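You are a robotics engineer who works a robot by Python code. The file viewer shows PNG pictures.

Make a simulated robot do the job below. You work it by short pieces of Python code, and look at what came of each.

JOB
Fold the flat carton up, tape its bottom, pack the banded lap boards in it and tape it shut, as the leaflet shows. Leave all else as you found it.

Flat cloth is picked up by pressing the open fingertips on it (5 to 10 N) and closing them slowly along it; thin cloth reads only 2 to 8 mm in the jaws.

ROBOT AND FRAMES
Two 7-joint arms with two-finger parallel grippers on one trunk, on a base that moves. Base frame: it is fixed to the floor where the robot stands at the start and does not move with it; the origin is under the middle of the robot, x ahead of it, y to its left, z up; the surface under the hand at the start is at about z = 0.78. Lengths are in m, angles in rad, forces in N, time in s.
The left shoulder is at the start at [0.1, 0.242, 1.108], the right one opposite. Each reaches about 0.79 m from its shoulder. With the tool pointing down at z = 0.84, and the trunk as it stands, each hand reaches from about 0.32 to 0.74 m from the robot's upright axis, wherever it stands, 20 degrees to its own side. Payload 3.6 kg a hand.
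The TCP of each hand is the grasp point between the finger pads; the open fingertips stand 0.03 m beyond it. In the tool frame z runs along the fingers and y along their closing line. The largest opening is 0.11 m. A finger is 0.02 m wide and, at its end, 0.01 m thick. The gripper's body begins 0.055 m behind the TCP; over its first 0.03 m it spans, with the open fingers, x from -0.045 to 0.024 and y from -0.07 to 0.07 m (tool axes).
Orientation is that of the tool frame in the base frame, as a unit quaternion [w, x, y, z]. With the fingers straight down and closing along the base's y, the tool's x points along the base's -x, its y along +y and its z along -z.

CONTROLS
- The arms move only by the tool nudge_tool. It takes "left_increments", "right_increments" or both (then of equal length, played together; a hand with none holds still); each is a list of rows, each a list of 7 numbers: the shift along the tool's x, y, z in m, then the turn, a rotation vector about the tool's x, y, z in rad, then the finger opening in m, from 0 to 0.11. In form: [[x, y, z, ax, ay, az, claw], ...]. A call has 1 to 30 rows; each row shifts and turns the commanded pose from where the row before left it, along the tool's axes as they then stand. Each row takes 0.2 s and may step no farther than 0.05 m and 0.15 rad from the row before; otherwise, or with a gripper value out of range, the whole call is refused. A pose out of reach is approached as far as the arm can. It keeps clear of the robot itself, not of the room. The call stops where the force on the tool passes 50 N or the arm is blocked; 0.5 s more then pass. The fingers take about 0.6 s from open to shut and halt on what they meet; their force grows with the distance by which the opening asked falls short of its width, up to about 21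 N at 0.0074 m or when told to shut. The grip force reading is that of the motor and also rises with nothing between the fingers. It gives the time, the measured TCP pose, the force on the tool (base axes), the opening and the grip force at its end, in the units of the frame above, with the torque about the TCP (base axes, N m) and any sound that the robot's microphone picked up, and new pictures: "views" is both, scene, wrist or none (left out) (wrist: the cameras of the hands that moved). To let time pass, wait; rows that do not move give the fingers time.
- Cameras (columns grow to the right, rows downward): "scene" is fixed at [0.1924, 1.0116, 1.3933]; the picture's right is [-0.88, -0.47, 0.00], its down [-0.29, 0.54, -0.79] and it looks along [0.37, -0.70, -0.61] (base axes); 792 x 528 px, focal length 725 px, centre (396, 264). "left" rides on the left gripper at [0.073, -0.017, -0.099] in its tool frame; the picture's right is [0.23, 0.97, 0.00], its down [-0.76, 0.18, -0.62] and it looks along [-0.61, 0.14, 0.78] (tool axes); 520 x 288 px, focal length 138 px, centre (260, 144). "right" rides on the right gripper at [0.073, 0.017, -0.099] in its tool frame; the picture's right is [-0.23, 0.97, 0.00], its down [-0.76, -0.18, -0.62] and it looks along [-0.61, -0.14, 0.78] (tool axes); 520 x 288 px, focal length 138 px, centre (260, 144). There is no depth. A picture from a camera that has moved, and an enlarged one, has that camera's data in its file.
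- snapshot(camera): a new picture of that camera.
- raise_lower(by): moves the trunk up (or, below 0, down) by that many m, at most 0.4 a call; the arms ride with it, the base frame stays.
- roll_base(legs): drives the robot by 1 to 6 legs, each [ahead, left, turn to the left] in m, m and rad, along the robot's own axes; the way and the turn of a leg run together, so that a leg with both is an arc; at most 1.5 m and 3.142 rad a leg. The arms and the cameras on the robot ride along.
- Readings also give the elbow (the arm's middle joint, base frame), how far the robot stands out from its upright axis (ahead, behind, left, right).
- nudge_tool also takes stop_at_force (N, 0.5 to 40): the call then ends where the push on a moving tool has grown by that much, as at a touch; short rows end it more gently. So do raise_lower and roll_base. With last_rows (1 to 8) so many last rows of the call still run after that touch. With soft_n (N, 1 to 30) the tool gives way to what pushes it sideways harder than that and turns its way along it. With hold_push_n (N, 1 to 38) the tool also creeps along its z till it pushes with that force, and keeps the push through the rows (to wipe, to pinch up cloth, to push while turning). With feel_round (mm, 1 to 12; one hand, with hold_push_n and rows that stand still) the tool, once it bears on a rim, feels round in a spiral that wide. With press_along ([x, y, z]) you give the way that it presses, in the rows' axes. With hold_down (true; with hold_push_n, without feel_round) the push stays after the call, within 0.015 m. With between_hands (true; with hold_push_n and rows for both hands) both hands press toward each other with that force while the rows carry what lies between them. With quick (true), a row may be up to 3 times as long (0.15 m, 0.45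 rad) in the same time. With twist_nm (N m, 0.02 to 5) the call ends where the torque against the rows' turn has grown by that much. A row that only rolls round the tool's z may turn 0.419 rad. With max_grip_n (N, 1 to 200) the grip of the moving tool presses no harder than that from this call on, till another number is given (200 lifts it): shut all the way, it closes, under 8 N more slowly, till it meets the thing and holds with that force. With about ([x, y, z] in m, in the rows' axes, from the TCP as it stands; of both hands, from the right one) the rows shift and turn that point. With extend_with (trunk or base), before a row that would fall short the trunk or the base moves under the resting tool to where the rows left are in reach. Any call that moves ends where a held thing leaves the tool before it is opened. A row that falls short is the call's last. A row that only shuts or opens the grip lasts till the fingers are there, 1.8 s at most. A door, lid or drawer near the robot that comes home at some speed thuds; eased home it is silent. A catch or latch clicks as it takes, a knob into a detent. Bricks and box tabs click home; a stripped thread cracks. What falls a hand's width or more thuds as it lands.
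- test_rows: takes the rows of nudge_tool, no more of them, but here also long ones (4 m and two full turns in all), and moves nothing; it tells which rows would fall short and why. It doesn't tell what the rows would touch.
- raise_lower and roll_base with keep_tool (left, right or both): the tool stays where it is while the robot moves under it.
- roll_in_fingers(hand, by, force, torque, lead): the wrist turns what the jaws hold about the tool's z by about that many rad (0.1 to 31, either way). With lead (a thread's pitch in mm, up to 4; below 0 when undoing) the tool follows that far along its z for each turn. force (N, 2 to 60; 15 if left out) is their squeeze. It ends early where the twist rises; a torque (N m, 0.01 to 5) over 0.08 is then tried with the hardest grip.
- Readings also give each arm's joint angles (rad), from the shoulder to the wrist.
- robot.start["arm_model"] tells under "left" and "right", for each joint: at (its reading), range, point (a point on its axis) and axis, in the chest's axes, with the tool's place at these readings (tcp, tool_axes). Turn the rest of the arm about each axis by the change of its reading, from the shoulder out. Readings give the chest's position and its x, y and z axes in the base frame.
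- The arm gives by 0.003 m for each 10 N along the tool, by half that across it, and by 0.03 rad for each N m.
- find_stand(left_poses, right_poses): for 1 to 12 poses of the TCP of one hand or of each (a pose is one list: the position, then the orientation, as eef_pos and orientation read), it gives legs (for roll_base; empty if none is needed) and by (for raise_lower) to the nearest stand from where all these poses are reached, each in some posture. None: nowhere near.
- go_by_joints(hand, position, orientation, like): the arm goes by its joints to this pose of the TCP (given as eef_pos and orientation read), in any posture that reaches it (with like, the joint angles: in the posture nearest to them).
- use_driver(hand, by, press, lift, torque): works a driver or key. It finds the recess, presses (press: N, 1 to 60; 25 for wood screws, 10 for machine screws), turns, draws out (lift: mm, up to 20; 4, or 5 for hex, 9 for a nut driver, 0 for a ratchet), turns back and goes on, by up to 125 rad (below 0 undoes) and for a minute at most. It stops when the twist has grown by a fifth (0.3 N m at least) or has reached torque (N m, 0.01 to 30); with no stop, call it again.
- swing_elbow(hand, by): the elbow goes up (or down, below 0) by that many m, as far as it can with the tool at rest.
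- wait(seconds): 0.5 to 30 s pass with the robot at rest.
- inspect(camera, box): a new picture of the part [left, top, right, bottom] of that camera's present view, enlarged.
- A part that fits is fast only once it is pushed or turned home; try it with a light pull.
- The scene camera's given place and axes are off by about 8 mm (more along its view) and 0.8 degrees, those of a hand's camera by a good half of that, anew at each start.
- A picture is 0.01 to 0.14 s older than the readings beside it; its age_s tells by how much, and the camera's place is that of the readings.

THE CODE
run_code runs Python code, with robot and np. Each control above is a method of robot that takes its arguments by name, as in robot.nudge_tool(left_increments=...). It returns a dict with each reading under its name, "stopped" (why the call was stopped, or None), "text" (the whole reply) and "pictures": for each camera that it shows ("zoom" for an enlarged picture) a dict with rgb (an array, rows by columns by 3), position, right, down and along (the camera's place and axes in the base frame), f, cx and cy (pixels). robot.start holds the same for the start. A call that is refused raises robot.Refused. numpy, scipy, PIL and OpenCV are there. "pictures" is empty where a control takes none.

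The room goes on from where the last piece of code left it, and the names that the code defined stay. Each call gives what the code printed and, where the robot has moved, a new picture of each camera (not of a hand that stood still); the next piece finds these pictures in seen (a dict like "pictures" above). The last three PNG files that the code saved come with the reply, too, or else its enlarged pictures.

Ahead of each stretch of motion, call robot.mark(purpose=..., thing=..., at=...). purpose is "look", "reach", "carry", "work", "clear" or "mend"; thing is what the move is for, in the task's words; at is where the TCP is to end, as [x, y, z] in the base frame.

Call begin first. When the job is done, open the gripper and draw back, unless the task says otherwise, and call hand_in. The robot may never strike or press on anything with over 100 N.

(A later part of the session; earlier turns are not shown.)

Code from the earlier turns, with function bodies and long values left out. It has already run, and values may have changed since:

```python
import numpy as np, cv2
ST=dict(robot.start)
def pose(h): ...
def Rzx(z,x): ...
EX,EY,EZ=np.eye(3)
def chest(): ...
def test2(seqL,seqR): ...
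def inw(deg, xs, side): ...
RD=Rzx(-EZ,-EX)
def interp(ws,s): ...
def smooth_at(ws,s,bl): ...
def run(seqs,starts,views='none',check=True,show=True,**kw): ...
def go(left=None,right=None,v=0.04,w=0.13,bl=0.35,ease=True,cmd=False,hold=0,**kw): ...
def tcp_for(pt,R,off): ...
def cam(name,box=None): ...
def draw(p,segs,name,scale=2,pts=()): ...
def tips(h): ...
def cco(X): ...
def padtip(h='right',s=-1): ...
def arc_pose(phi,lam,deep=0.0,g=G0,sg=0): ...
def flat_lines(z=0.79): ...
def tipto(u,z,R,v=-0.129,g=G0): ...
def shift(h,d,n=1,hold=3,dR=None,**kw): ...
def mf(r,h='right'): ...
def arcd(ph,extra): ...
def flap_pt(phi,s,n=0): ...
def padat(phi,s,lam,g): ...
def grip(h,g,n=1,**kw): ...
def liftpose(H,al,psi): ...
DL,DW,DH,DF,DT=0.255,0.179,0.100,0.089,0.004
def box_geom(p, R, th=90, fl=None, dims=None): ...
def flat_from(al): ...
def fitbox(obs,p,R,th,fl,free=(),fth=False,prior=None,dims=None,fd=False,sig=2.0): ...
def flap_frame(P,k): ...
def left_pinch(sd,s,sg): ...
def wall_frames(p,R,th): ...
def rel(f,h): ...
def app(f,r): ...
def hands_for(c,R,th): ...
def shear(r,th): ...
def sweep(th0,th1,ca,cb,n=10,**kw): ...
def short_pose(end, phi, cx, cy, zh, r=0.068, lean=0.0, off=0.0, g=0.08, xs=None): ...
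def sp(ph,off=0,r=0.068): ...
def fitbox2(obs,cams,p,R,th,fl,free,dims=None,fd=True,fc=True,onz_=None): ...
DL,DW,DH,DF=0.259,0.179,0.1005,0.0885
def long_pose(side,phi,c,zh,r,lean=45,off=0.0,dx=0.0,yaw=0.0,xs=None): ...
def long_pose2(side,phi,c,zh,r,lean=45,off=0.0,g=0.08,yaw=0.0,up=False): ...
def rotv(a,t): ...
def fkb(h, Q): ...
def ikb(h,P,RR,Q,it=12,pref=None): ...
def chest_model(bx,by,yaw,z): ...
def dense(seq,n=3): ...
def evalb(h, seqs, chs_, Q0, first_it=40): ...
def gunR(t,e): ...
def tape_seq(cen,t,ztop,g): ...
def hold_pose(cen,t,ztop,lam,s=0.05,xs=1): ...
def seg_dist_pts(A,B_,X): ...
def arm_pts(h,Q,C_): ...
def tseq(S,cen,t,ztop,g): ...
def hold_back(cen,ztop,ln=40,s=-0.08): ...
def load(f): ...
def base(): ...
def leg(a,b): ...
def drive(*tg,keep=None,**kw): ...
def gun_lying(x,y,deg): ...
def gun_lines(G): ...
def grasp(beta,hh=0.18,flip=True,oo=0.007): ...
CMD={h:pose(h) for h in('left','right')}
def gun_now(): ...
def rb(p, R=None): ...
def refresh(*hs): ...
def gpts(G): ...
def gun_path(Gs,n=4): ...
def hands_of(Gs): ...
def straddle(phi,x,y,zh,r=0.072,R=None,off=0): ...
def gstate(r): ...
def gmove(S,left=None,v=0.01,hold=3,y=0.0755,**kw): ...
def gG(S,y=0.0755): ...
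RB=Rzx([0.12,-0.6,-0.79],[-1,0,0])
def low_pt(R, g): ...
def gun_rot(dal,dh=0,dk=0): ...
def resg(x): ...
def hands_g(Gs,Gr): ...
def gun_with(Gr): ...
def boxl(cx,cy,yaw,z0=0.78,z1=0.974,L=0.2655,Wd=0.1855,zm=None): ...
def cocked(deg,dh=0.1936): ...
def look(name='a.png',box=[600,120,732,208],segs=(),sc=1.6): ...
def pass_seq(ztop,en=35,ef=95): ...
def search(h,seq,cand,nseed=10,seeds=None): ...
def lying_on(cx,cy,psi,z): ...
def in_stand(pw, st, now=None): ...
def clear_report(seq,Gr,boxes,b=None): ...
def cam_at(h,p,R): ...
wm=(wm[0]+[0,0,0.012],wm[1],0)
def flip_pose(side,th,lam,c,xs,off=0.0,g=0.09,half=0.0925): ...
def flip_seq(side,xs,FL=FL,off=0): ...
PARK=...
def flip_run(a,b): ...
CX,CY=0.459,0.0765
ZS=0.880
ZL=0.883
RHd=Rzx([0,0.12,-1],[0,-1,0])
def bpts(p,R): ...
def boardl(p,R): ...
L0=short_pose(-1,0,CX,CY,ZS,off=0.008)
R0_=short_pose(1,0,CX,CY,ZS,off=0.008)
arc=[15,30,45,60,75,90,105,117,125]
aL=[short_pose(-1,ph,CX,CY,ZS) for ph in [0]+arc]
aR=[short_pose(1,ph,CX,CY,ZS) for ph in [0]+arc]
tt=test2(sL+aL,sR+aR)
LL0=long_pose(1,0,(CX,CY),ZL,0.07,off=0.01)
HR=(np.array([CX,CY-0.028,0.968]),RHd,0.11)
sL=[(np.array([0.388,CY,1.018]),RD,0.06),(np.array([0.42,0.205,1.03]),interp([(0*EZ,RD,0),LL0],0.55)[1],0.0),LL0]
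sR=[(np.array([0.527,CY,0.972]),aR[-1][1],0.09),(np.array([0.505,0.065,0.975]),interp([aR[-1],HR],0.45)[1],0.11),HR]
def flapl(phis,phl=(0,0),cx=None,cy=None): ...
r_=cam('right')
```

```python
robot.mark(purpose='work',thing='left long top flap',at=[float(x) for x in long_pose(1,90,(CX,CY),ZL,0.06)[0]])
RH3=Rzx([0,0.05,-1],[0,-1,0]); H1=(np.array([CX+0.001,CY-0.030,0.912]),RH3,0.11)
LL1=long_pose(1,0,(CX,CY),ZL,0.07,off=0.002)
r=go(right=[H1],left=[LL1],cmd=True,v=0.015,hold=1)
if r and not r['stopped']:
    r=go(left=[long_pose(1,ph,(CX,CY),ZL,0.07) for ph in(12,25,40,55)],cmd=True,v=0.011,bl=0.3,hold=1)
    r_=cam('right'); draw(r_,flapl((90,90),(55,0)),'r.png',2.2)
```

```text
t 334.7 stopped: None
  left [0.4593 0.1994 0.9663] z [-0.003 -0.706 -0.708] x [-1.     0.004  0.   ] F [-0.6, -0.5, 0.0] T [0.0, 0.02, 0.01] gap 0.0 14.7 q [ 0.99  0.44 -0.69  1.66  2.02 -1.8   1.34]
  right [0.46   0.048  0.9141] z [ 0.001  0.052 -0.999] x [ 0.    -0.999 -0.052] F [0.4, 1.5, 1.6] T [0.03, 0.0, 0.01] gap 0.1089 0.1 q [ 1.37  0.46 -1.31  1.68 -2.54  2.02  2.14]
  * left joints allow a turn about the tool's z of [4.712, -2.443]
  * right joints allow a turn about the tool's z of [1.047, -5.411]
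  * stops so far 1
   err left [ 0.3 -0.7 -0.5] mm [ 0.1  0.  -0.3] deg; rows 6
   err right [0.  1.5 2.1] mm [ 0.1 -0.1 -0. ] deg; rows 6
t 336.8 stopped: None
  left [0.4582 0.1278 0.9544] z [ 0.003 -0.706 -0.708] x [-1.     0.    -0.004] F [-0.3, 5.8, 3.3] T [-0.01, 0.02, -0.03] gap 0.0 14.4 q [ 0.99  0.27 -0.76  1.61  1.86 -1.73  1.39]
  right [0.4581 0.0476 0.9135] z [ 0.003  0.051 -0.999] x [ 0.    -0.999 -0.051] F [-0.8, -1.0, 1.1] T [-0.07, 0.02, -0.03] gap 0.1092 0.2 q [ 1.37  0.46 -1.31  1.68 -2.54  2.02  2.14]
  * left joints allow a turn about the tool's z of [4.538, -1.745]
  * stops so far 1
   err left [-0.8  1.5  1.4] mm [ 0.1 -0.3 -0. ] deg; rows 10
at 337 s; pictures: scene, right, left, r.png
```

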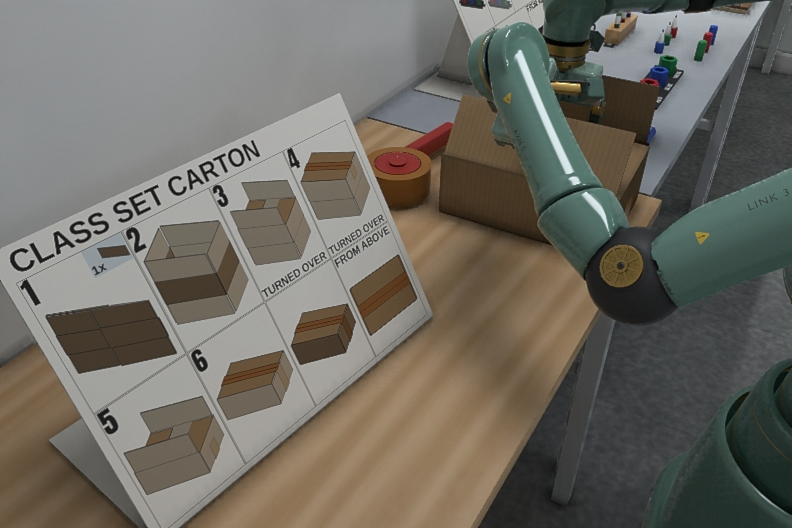

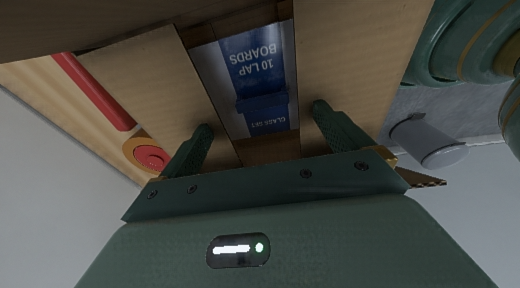

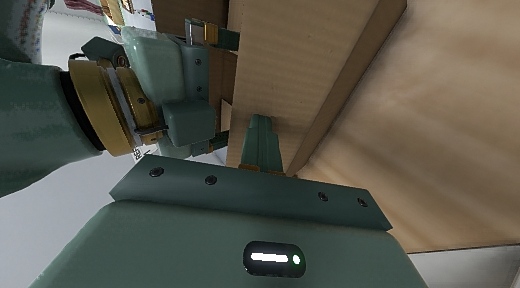

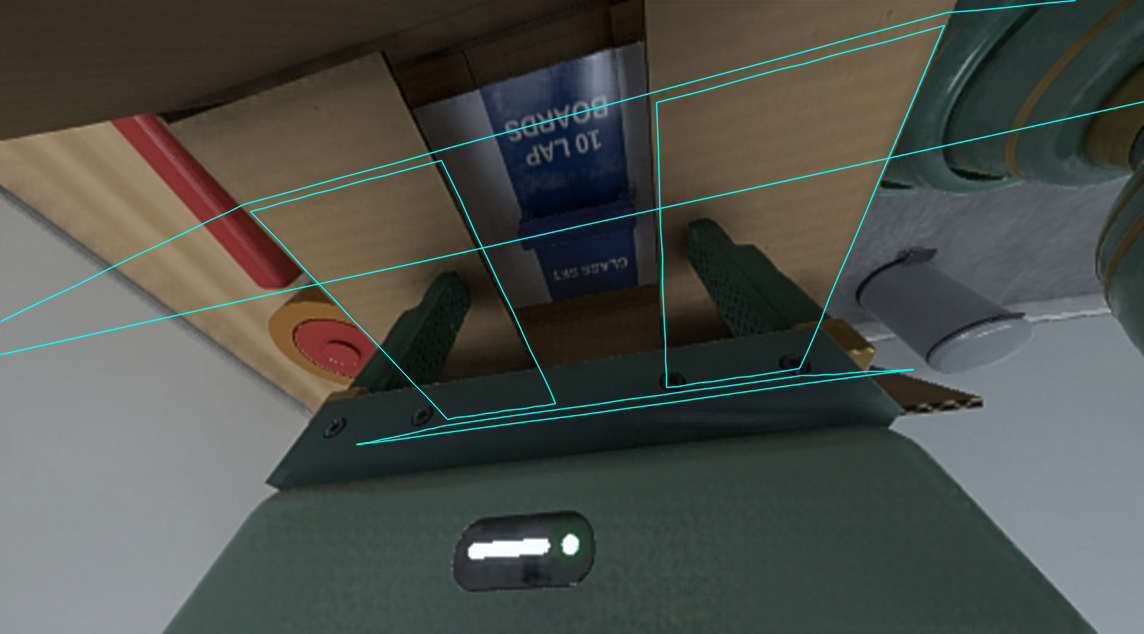

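```python
s=cam('scene',[400,40,700,285]); rgb=np.clip((s['rgb'].astype(float)/255)**0.7*300,0,255).astype(np.uint8); s=dict(s); s['rgb']=rgb
qs=draw(s,[],'a.png',1.6)
draw(s,flapl((90,90),(33,0),CX,CY-0.03)+boxl(CX,CY-0.03,0,z1=0.884),'b.png',1.6)
r_=cam('right'); qr=draw(r_,flapl((90,90),(33,0),CX,CY-0.03),'r.png',2.2)
```

```text
at 337 s; pictures: a.png, b.png, r.png
```

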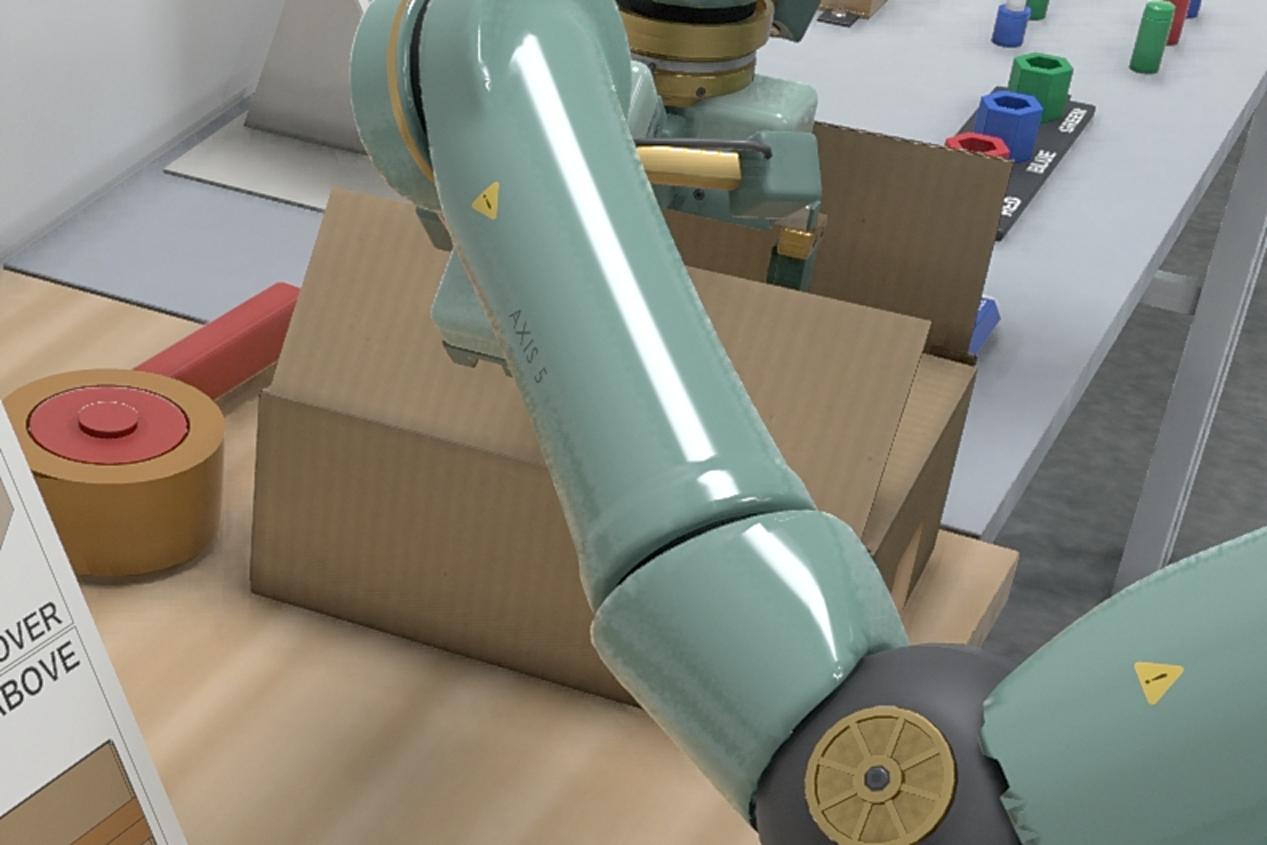

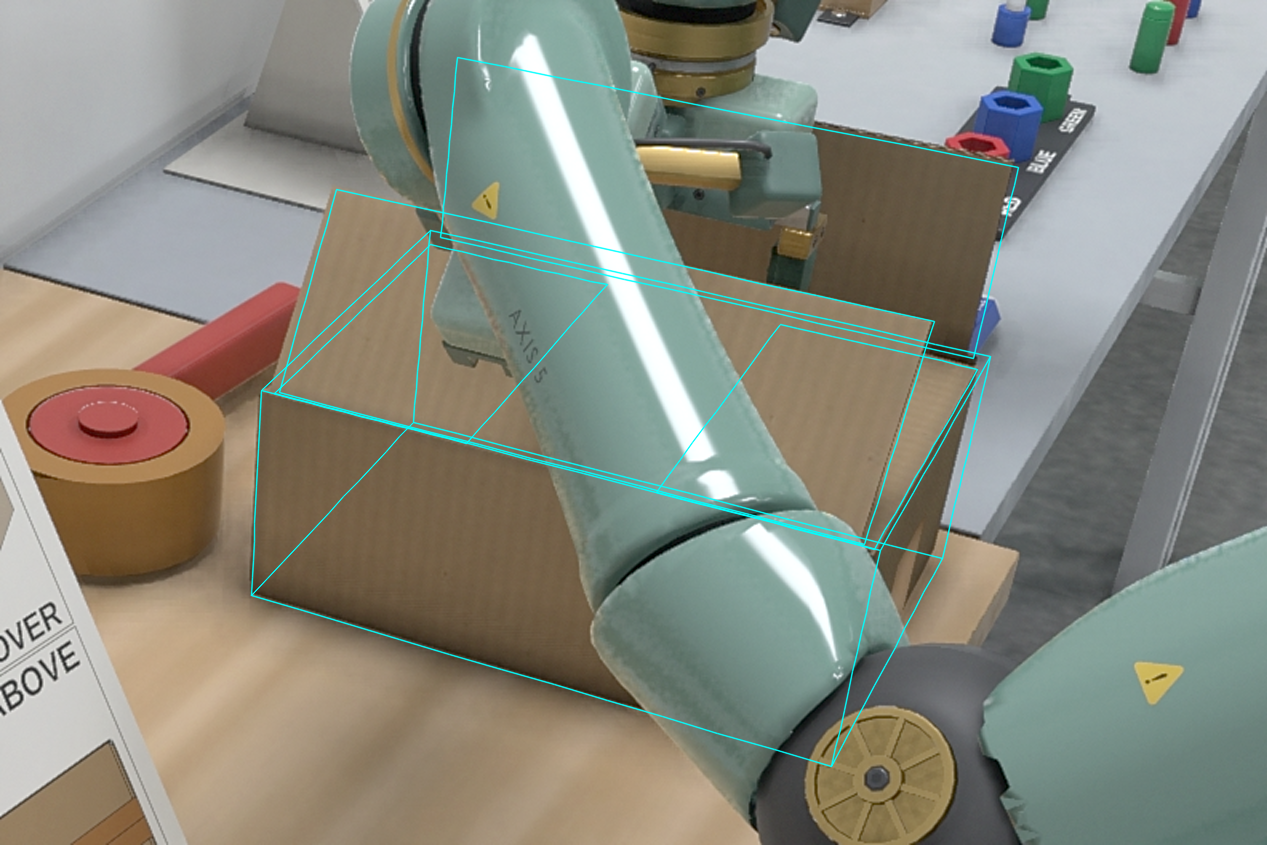

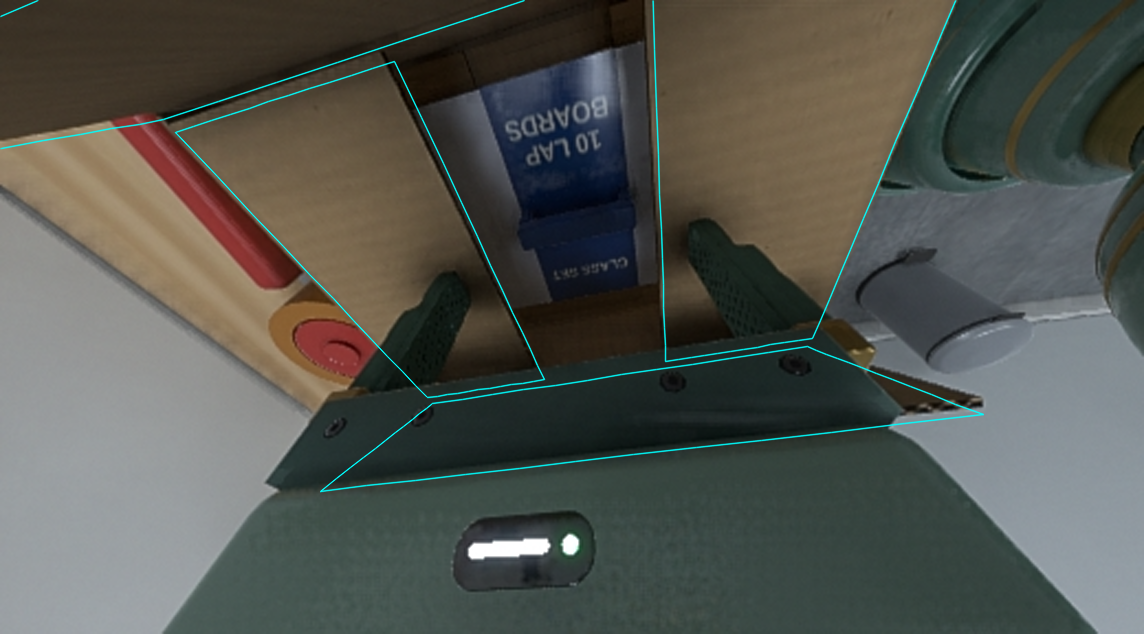

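```python
CX,CY=0.461,0.0455
H2=(np.array([CX,CY-0.032,0.9125]),RH3,0.11)
r=go(right=[H2,H2,H2],left=[long_pose(1,ph,(0.459,CY),ZL,0.068) for ph in(36,47,58)],cmd=True,v=0.012,bl=0.3,hold=1)
if r and not r['stopped']:
    r_=cam('right'); qr=draw(r_,flapl((90,90),(58,0)),'r.png',2.2)
```

```text
t 338.6 stopped: None
  left [0.4583 0.0973 0.9504] z [ 0.    -0.705 -0.709] x [-1.     0.003 -0.003] F [-0.6, 6.5, 1.4] T [0.06, 0.03, 0.0] gap 0.0 15.0 q [ 0.99  0.19 -0.78  1.57  1.79 -1.72  1.4 ]
  right [0.4606 0.0148 0.9153] z [ 0.003  0.051 -0.999] x [ 0.    -0.999 -0.051] F [0.0, -1.3, 1.7] T [-0.07, 0.0, 0.03] gap 0.1092 0.0 q [ 1.36  0.55 -1.3   1.73 -2.52  2.02  2.1 ]
  * left joints allow a turn about the tool's z of [4.363, -1.571]
  * right joints allow a turn about the tool's z of [1.047, -5.411]
  * stops so far 1
   err left [-0.7  3.3  0.6] mm [ 0.2 -0.2 -0.2] deg; rows 8
   err right [-0.4  1.3  2.8] mm [ 0.1 -0.2 -0. ] deg; rows 8
at 339 s; pictures: scene, right, left, r.png
```

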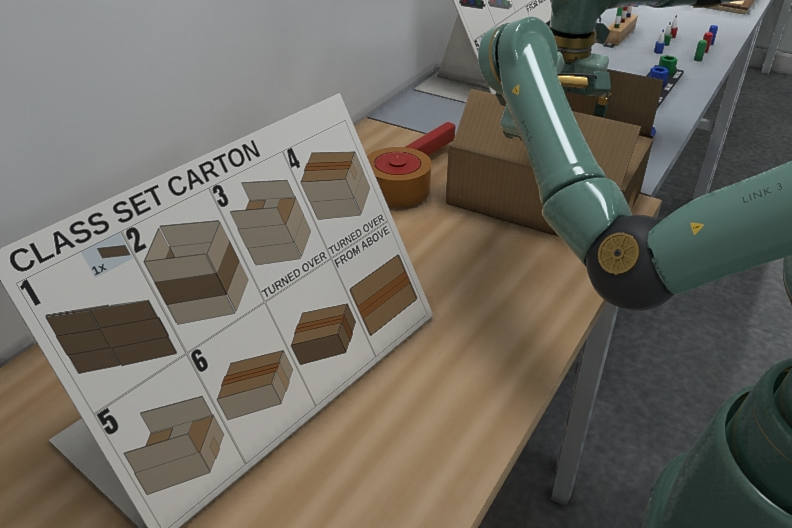

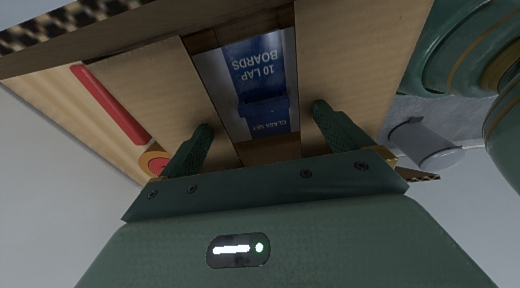

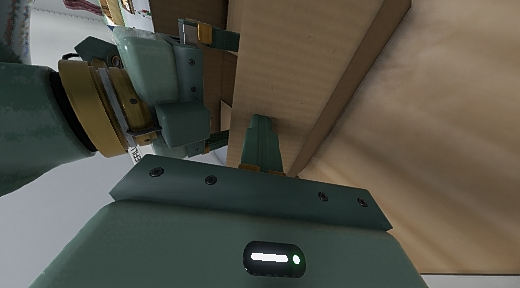

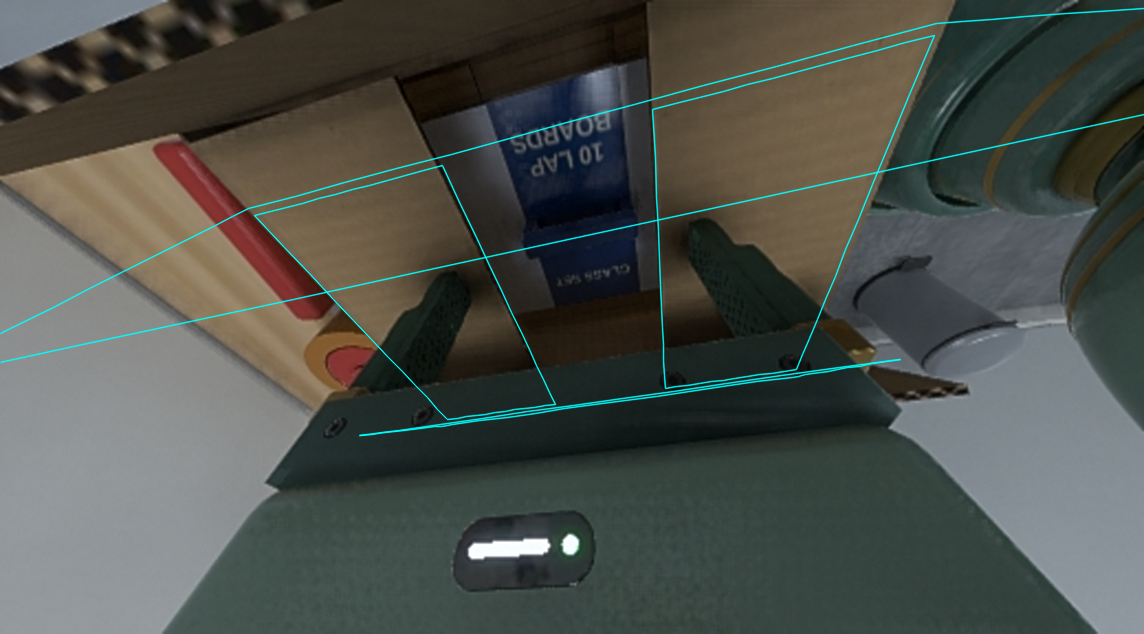

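```python
CY=0.020
def long_stick(ph,off=0.0,r0=0.0676):
    a=np.radians(ph); R=inw(45,-1,1); f=np.array([0,-np.sin(a),np.cos(a)]); n=np.array([0,np.cos(a),np.sin(a)]); hinge=np.array([0.459,CY+0.089,ZL])
    k=0.03*R[:,2]+(-1 if ph<=45 else 1)*0.0105*R[:,1]; r=r0 if ph<=45 else r0-0.021
    return (hinge+f*r+n*(DT+off)-k,R,0.0)
print([long_stick(p)[0].round(4) for p in(40,45,46,55,90)])
r=go(left=[long_stick(45,-0.002),long_stick(54,-0.002)],cmd=True,v=0.006,bl=0.3,hold=2)
r_=cam('right'); qr=draw(r_,flapl((90,90),(54,0)),'r.png',2.2)
```

```text
[array([0.459 , 0.0972, 0.9511]), array([0.459 , 0.0927, 0.9474]), array([0.459 , 0.092 , 0.9469]), array([0.459 , 0.0869, 0.9416]), array([0.459 , 0.0762, 0.9156])]
t 339.6 stopped: None
  left [0.4582 0.0893 0.9448] z [ 0.005 -0.706 -0.708] x [-1.    -0.    -0.006] F [1.8, 6.9, 4.8] T [0.11, -0.04, 0.04] gap 0.0 14.6 q [ 0.98  0.18 -0.78  1.56  1.76 -1.7   1.39]
  right [0.4604 0.0152 0.9152] z [ 0.004  0.052 -0.999] x [ 0.    -0.999 -0.052] F [-0.3, -1.5, 2.1] T [-0.06, -0.04, -0.04] gap 0.1089 0.0 q [ 1.36  0.55 -1.3   1.73 -2.52  2.01  2.1 ]
  * left_mean force [2.15, 5.52, 5.46]
  * right_mean force [-0.02, -0.69, 2.17]
  * left joints allow a turn about the tool's z of [4.363, -1.571]
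  * stops so far 1
   err left [-0.8  3.   4.2] mm [ 0.1 -0.4  0. ] deg; rows 5
at 340 s; pictures: scene, left, r.png
```

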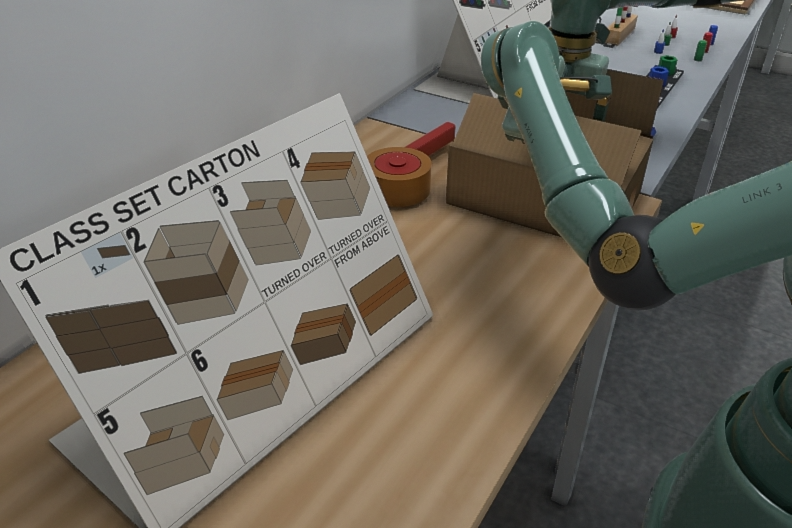

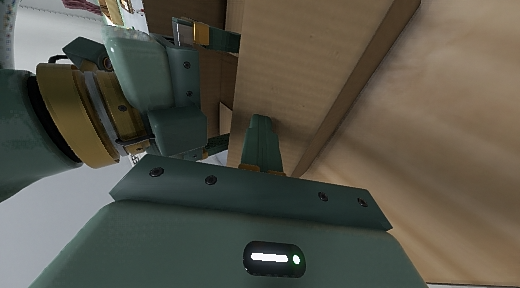

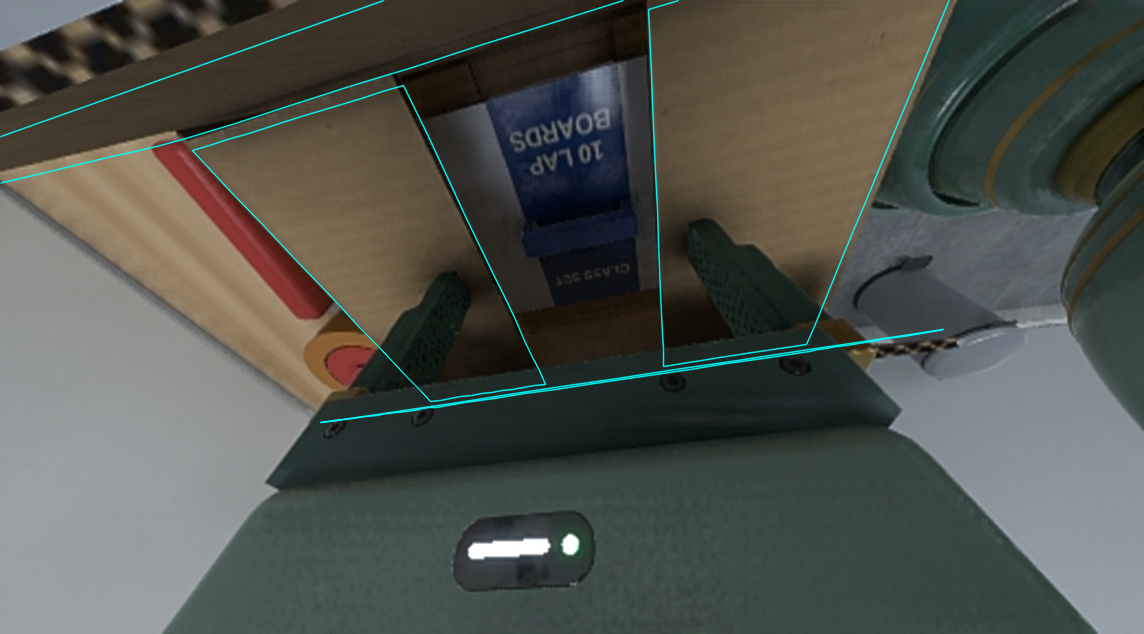

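```python
CY=0.019
def right_stick(ph,off=0.0,r0=0.077,lean=40,g=0.09):
    a=np.radians(ph); l=np.radians(lean); R=Rzx([0,np.sin(l),-np.cos(l)],[0,-1,0]); f=np.array([0,np.sin(a),np.cos(a)]); n=np.array([0,-np.cos(a),np.sin(a)]); hinge=np.array([CX,CY-0.089,ZL])
    up=ph<=90-lean; k=0.03*R[:,2]+(-1 if up else 1)*0.009*R[:,0]; r=r0 if up else r0-0.018
    return (hinge+f*r+n*(DT+off)-k,R,g)
RS0=right_stick(0,0.008); print(RS0[0])
Rm=lambda s_: interp([H2,RS0],s_)[1]
sR=[(np.array([CX,-0.003,0.955]),RH3,0.11),(np.array([CX,-0.025,1.018]),Rm(0.25),0.10),(np.array([CX,-0.105,1.018]),Rm(0.75),0.09),RS0]
sL=[long_stick(58,-0.002),long_stick(73,-0.002),long_stick(87,-0.002),long_stick(90,-0.006)]
r=go(left=sL,right=sR,cmd=True,v=0.03,bl=0.3,hold=2)
q=look('a.png',[400,30,700,285],flapl((90,90),(90,0))+boxl(CX,CY,0,z1=0.884),1.4)
r_=cam('right'); qr=draw(r_,flapl((90,90),(90,0)),'r.png',2.2)
```

```text
[ 0.461  -0.1082  0.9772]
t 342.7 stopped: None
  left [0.4585 0.0735 0.9127] z [ 0.    -0.711 -0.704] x [-1.     0.003 -0.003] F [-0.5, 0.9, 5.9] T [-0.04, 0.02, -0.05] gap 0.0 14.6 q [ 0.93  0.13 -0.8   1.5   1.7  -1.64  1.3 ]
  right [ 0.459  -0.1069  0.979 ] z [ 0.002  0.648 -0.762] x [ 0.004 -0.762 -0.647] F [-0.2, -0.2, 0.0] T [-0.02, 0.0, 0.02] gap 0.0895 0.1 q [ 0.97  1.02 -0.72  1.8  -1.84  1.64  1.74]
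  * left_mean force [-0.41, 0.84, 6.35]
  * right_mean force [0.29, 0.06, -0.19]
  * left joints allow a turn about the tool's z of [4.189, -1.745]
  * right joints allow a turn about the tool's z of [1.745, -4.712]
  * stops so far 1
   err left [-0.5 -1.7  3.1] mm [-0.3 -0.2 -0.2] deg; rows 11
   err right [-2.   1.3  1.8] mm [ 0.4 -0.2  0.1] deg; rows 11
at 343 s; pictures: scene, right, left, a.png, r.png
```

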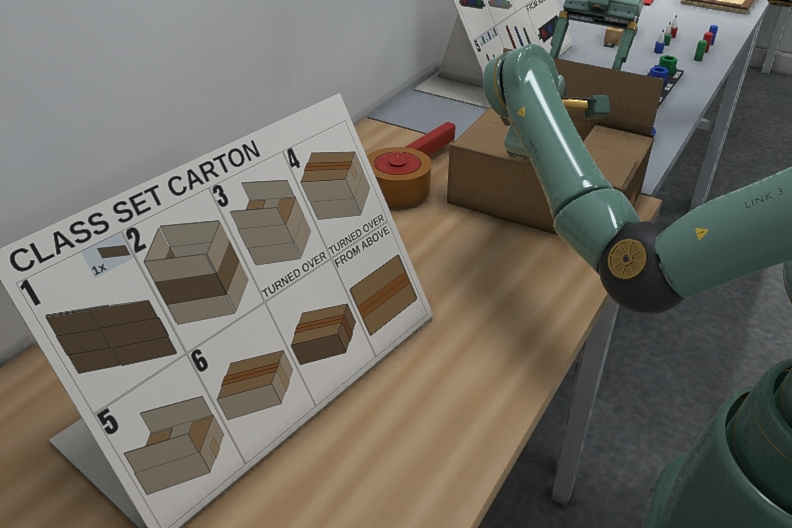

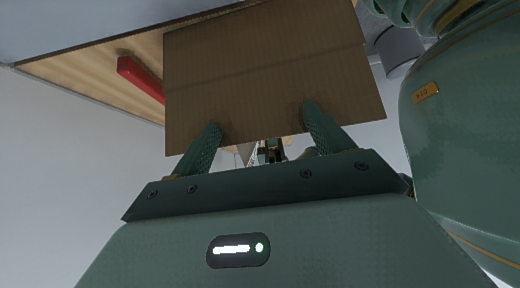

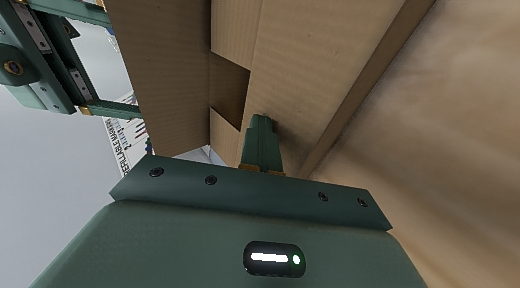

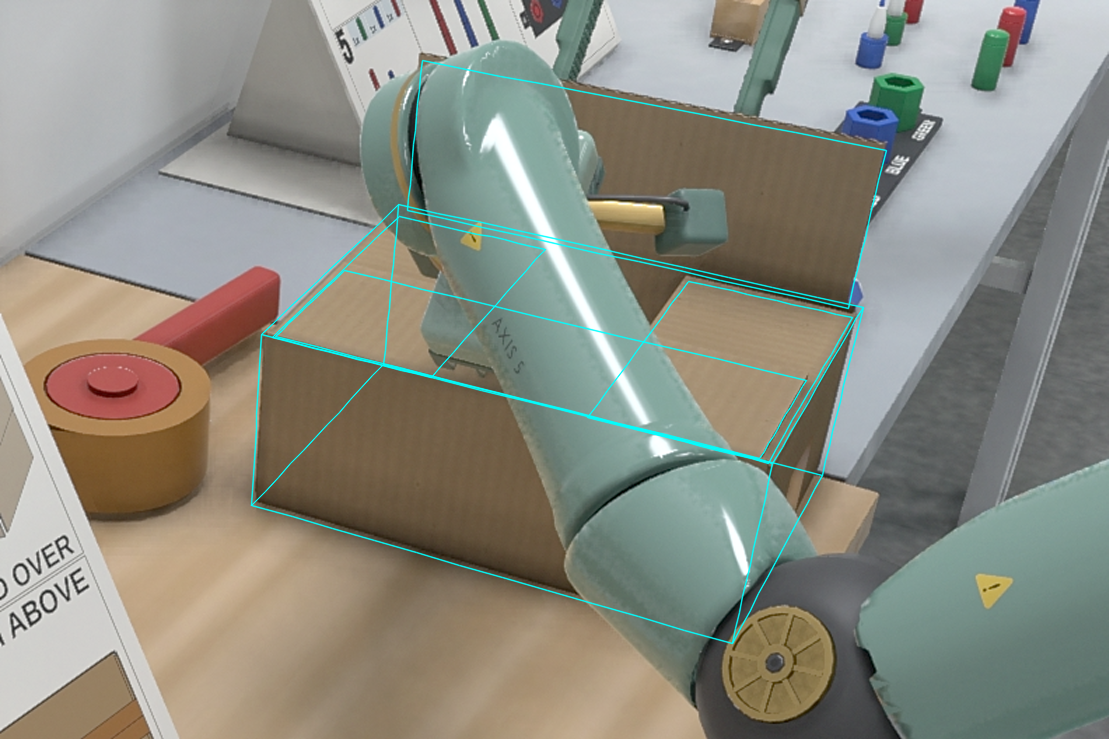

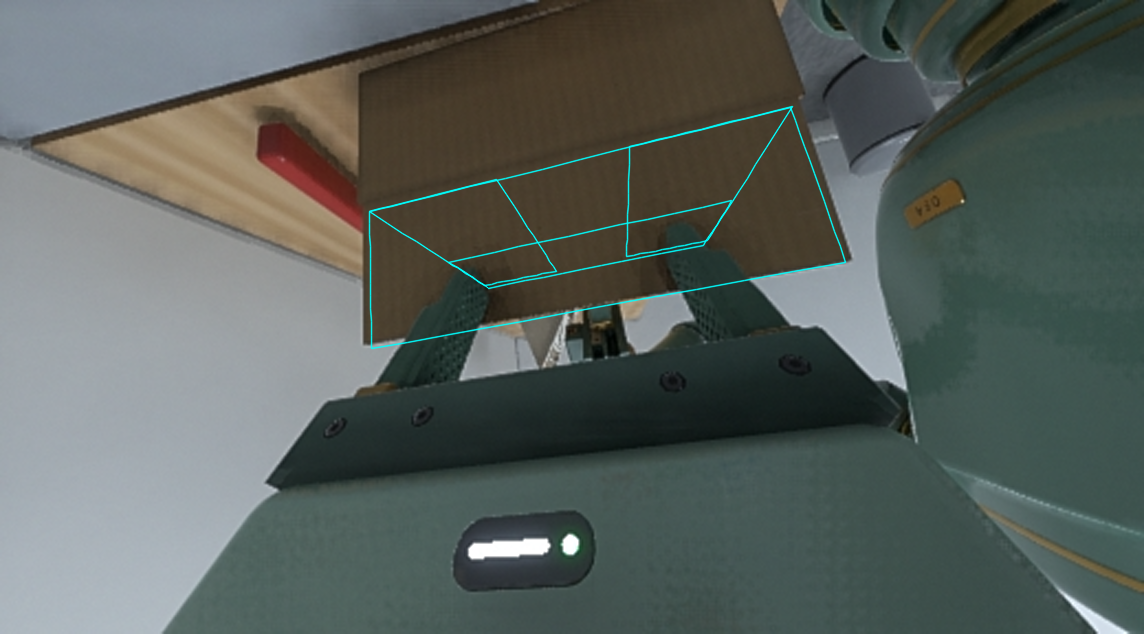

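```python
robot.mark(purpose='work',thing='right long top flap',at=[float(x) for x in right_stick(90)[0]])
Lh=long_stick(90,-0.0115)
r=go(left=[Lh],right=[right_stick(0,0.001)],cmd=True,v=0.005,hold=0,show=False); print(r['left_force'],r['right_force'])
r=go(right=[right_stick(ph,-0.002) for ph in(12,25,38,50,62,75,88)]+[right_stick(90,-0.007)],cmd=True,v=0.010,bl=0.3,hold=2)
q=look('a.png',[400,30,700,285],flapl((90,90),(90,90))+boxl(CX,CY,0,z1=0.884),1.4)
l=cam('left'); draw(l,flapl((90,90),(90,90))[2:],'l.png',2.2)
```

```text
[0.0, 0.4, 13.7] [0.0, -0.9, -0.6]
t 346.7 stopped: None
  left [0.4567 0.0744 0.9103] z [ 0.002 -0.716 -0.699] x [-1.     0.005 -0.009] F [1.5, -0.5, 11.7] T [-0.21, -0.06, 0.0] gap 0.0 14.5 q [ 0.92  0.14 -0.79  1.49  1.69 -1.62  1.29]
  right [ 0.46   -0.0217  0.9131] z [-0.004  0.649 -0.761] x [ 0.006 -0.761 -0.649] F [-0.8, -3.5, 9.4] T [0.0, 0.18, 0.13] gap 0.0901 0.1 q [ 0.92  0.81 -0.82  1.78 -2.    1.49  1.89]
  * left_mean force [1.4, -0.21, 12.41]
  * right_mean force [-0.33, -3.64, 8.82]
  * right joints allow a turn about the tool's z of [1.571, -4.887]
  * stops so far 1
   err right [-1.   1.7  4.3] mm [ 0.5 -0.1  0.4] deg; rows 15
at 347 s; pictures: scene, right, a.png, l.png
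```

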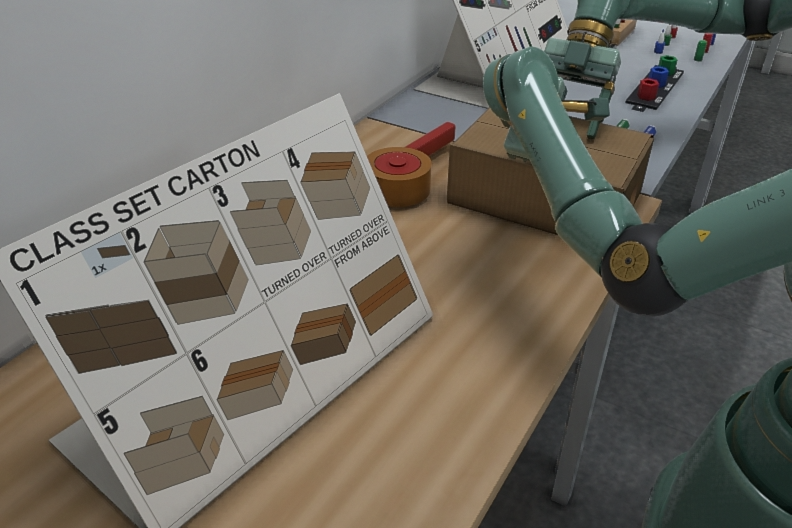

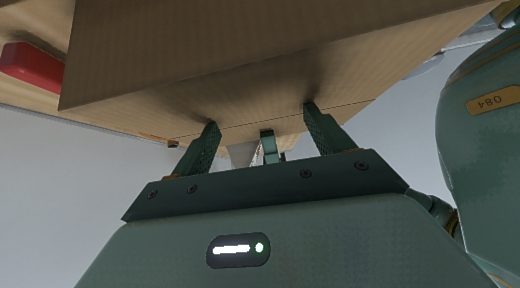

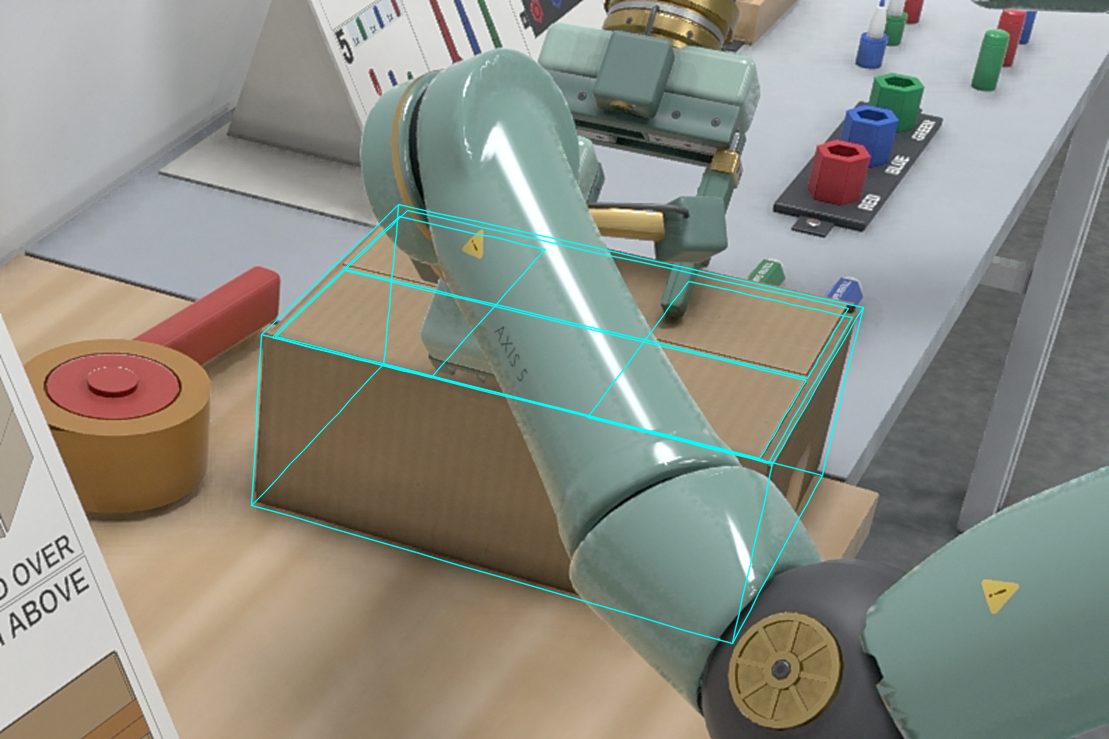

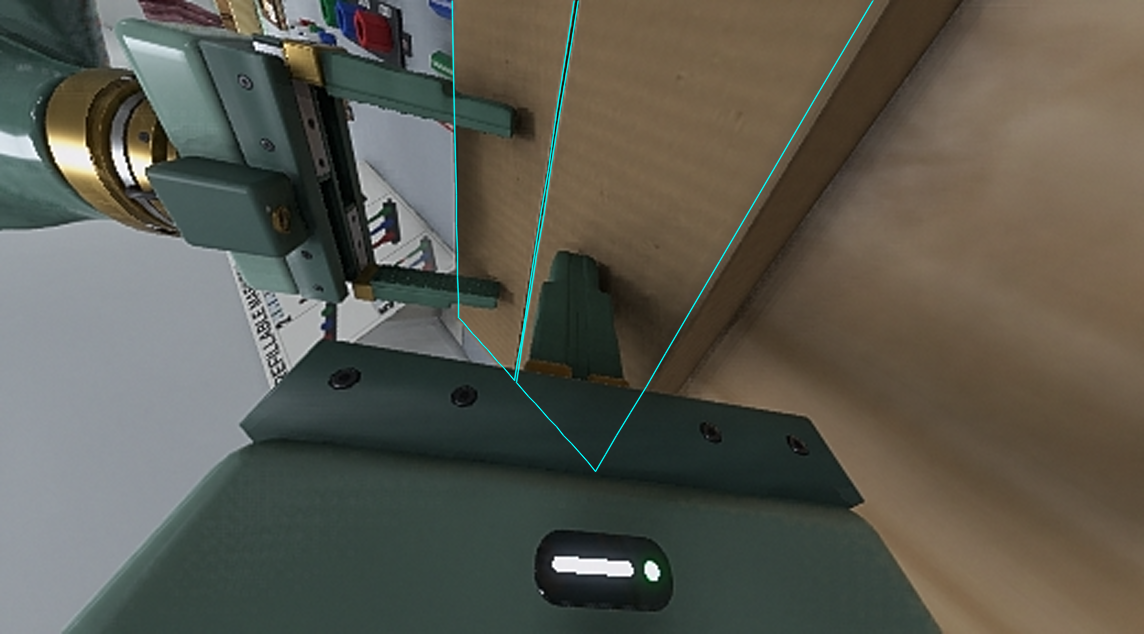

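```python
ZT=0.885; GR=PARK['GR']
def gGt(S): return gG(S,y=CY)
pk=PARK['pose']
Sfar=[(0.64,0.93,95),(0.606,ZT-0.056,95),(0.606,ZT,95),(0.585,ZT+0.012,92),(0.47,ZT+0.012,85)]
seqR=dense([(np.array([0.62,-0.09,0.97]),pk[1]),(pk[0]+[0,0,0.07],pk[1]),pk,(pk[0]+[-0.01,0,0.17],pk[1]),(np.array([0.62,-0.03,1.06]),app(gun_lying(0,0,-55),GR)[1]),(np.array([0.63,-0.01,1.12]),wm[1])]+hands_g(gGt(Sfar),GR),2)
seqL=dense([pose('left'),straddle(44,0.385,CY,ZL)[:2],straddle(90,0.385,CY,ZL)[:2],(np.array([0.42,CY+0.082,0.95]),RB)],2)
cand=[(x,y,a,z) for x in (-0.04,-0.02,0.0) for y in (0.0,0.05,0.10,0.15) for a in (0,5,10,15,20) for z in (1.09,1.13,1.17)]
oR=search('right',seqR,cand,seeds=[np.array([1.2,0.7,-0.75,1.3,-1.9,1.6,1.6])]); oL=search('left',seqL,cand,seeds=[np.array(ST['left_joint angles'])])
sc=np.minimum(oL[0],oR[0])
for i in np.argsort(-sc)[:10]: print(cand[i],oL[0][i].round(2),oR[0][i].round(2),oR[1][i,4].round(1),oR[1][i,8].round(1),oR[1][i,14].round(1),oR[1][i,-1].round(1))
print('near')
Snear=[(0.47,ZT+0.012,80),(0.40,ZT+0.012,55),(0.335,ZT+0.012,30),(0.316,ZT-0.005,18),(0.316,ZT-0.058,18),(0.311,ZT-0.052,60)]
cand2=[(x,y,a,z) for x in np.arange(-0.32,-0.03,0.04) for y in np.arange(-0.15,0.41,0.05) for a in (-45,-35,-25,-15,-5,5) for z in (1.11,1.17,1.23)]
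oR2=search('right',dense(hands_g(gGt(Snear[1:]),GR),2),cand2,seeds=[np.array([1.6,0.5,-1.2,1.2,-1.6,1.5,-1.8])]); oL2=search('left',[(np.array([0.42,CY+0.082,0.91]),RB)],cand2,seeds=[np.array([1.2,0.3,-1.0,1.3,2.1,-1.6,1.0])])
dd=np.array([np.hypot(c[0]-0.02,c[1]-CY) for c in cand2])
sc=np.where(dd>0.255,np.minimum(oL2[0],oR2[0]),-1)
for i in np.argsort(-sc)[:16]: print(np.round(cand2[i],2),dd[i].round(2),oL2[0][i].round(2),oR2[0][i].round(2),oR2[2][i].round(2),oR2[1][i,0].round(1),oR2[1][i,6].round(1))
```

```text
(0.0, 0.0, 10, 1.13) 0.39 0.5 [ 1.1  0.3 -0.8  0.9 -2.   1.2  1.7] [ 1.7  0.4 -1.2  0.8 -1.8  2.3  0.9] [ 1.6  0.4 -1.1  1.1 -1.8  1.6 -1.3] [ 1.7  0.7 -1.   2.  -1.9  1.5 -0.6]
(0.0, 0.0, 15, 1.17) 0.39 0.43 [ 1.   0.3 -0.7  0.8 -2.   1.2  1.6] [ 1.6  0.5 -1.1  0.9 -1.8  2.2  0.9] [ 1.5  0.6 -1.1  1.1 -1.8  1.6 -1.3] [ 1.5  0.9 -1.   2.1 -1.9  1.5 -0.6]
(0.0, 0.0, 10, 1.17) 0.46 0.39 [ 1.2  0.1 -0.8  0.5 -1.9  1.2  1.5] [ 1.7  0.3 -1.2  0.7 -1.9  2.2  0.8] [ 1.6  0.4 -1.1  1.  -1.8  1.6 -1.3] [ 1.5  0.7 -1.   2.  -2.   1.5 -0.6]
(-0.02, 0.0, 15, 1.17) 0.38 0.42 [ 1.2  0.3 -0.7  0.5 -1.9  1.2  1.5] [ 1.6  0.4 -1.2  0.7 -1.9  2.3  0.8] [ 1.5  0.5 -1.1  1.  -1.8  1.6 -1.4] [ 1.5  0.8 -1.   2.  -1.9  1.5 -0.6]
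(0.0, 0.0, 15, 1.13) 0.38 0.42 [ 1.1  0.4 -0.7  1.1 -2.   1.2  1.8] [ 1.7  0.6 -1.1  1.  -1.8  2.2  1. ] [ 1.6  0.6 -1.1  1.2 -1.8  1.6 -1.2] [ 1.6  0.9 -1.   2.1 -1.9  1.5 -0.6]
(-0.02, 0.0, 15, 1.13) 0.37 0.48 [ 1.1  0.4 -0.7  0.9 -2.   1.3  1.7] [ 1.7  0.5 -1.1  0.8 -1.9  2.3  0.9] [ 1.6  0.6 -1.1  1.1 -1.8  1.6 -1.3] [ 1.6  0.8 -1.   2.  -1.9  1.5 -0.6]
(0.0, 0.0, 15, 1.09) 0.37 0.43 [ 1.1  0.5 -0.7  1.2 -2.1  1.3  1.9] [ 1.8  0.6 -1.1  1.1 -1.8  2.3  1.1] [ 1.7  0.6 -1.1  1.3 -1.8  1.7 -1.1] [ 1.8  0.8 -0.9  2.1 -1.8  1.6 -0.5]
(-0.02, 0.0, 15, 1.09) 0.36 0.43 [ 1.2  0.5 -0.7  1.1 -2.   1.3  1.9] [ 1.8  0.5 -1.1  0.9 -1.8  2.3  0.9] [ 1.7  0.6 -1.1  1.2 -1.8  1.7 -1.2] [ 1.8  0.8 -1.   2.  -1.8  1.6 -0.6]
(0.0, 0.0, 10, 1.09) 0.35 0.45 [ 1.2  0.4 -0.8  1.1 -2.1  1.3  1.9] [ 1.8  0.4 -1.1  0.9 -1.8  2.3  1. ] [ 1.8  0.5 -1.1  1.2 -1.8  1.7 -1.2] [ 1.8  0.7 -1.   2.  -1.9  1.6 -0.6]
(0.0, 0.05, 10, 1.17) 0.33 0.47 [ 1.1  0.3 -0.8  0.6 -1.9  1.3  1.4] [ 1.6  0.5 -1.2  0.7 -1.9  2.3  0.7] [ 1.5  0.5 -1.1  1.  -1.8  1.6 -1.4] [ 1.5  0.9 -1.   2.  -1.9  1.5 -0.7]
near
[ -0.28   0.3  -25.     1.17] 0.41 0.64 0.52 0.4 [ 1.6  0.3 -1.2  0.9 -1.6  1.4 -2.1] [ 0.7  0.8 -0.9  1.9 -1.4  0.5 -2.5]
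[ -0.32   0.3  -25.     1.11] 0.44 0.63 0.51 0.38 [ 1.8  0.1 -1.2  0.7 -1.6  1.5 -2.2] [ 0.9  0.8 -0.9  1.9 -1.6  0.5 -2.2]
[ -0.28   0.2  -25.     1.23] 0.35 0.75 0.5 0.37 [ 1.5  0.1 -1.2  0.9 -1.7  1.2 -2. ] [ 1.   0.6 -1.6  1.8 -1.8 -0.1 -1.7]
[ -0.24   0.35 -35.     1.11] 0.42 1.0 0.5 0.38 [ 1.8  0.1 -1.2  0.9 -1.6  1.5 -2.2] [ 0.9  0.8 -0.9  1.9 -1.5  0.7 -2.4]
[ -0.2    0.2  -35.     1.23] 0.28 0.95 0.49 0.34 [ 1.4  0.1 -1.3  1.2 -1.7  1.1 -1.8] [ 1.   0.6 -1.7  1.9 -1.8 -0.1 -1.8]
[ -0.24   0.3  -35.     1.17] 0.38 1.06 0.48 0.38 [ 1.6  0.1 -1.2  0.9 -1.6  1.4 -2.1] [ 0.8  0.7 -1.   1.8 -1.5  0.6 -2.5]
[ -0.24   0.2  -25.     1.23] 0.32 0.92 0.48 0.36 [ 1.4  0.2 -1.2  1.2 -1.7  1.1 -1.8] [ 0.8  0.7 -1.4  1.9 -2.2  0.  -1.5]
[ -0.28   0.35 -25.     1.11] 0.45 0.58 0.47 0.41 [ 1.8  0.3 -1.1  0.9 -1.6  1.5 -2.1] [ 0.8  0.9 -0.8  2.  -1.4  0.6 -2.4]
[ -0.28   0.25 -25.     1.17] 0.38 0.81 0.46 0.39 [ 1.6  0.2 -1.2  1.  -1.6  1.3 -1.9] [ 0.9  0.8 -1.2  1.9 -1.6  0.3 -2.1]
[ -0.24   0.25 -35.     1.17] 0.35 1.04 0.45 0.38 [ 1.6  0.  -1.2  1.  -1.6  1.3 -2. ] [ 0.9  0.6 -1.2  1.9 -1.6  0.4 -2.2]
[ -0.32   0.25 -25.     1.11] 0.41 0.81 0.44 0.38 [ 1.8  0.1 -1.2  0.8 -1.6  1.4 -2. ] [ 1.   0.7 -1.1  2.  -1.9  0.4 -1.7]
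[ -0.2    0.3  -35.     1.17] 0.36 0.97 0.43 0.38 [ 1.6  0.2 -1.2  1.2 -1.6  1.3 -2. ] [ 0.7  0.8 -1.   2.  -1.4  0.6 -2.5]
[ -0.32   0.25 -25.     1.17] 0.41 0.48 0.43 0.37 [ 1.7  0.  -1.2  0.6 -1.6  1.4 -2.2] [ 0.9  0.7 -1.1  1.8 -1.6  0.4 -2.2]
[ -0.16   0.3  -45.     1.17] 0.33 0.63 0.42 0.37 [ 1.6  0.1 -1.2  1.1 -1.6  1.4 -2. ] [ 0.8  0.7 -1.   1.9 -1.5  0.7 -2.6]
[ -0.28   0.2  -25.     1.17] 0.35 0.95 0.41 0.37 [ 1.6  0.2 -1.2  1.1 -1.7  1.2 -1.8] [ 0.9  0.7 -1.3  2.  -2.3  0.3 -1.4]
[ -0.16   0.35 -45.     1.11] 0.38 0.6 0.41 0.38 [ 1.8  0.1 -1.2  1.1 -1.6  1.5 -2.1] [ 0.9  0.8 -0.9  2.  -1.5  0.8 -2.5]
at 347 s; pictures: none, as the robot has not moved
```

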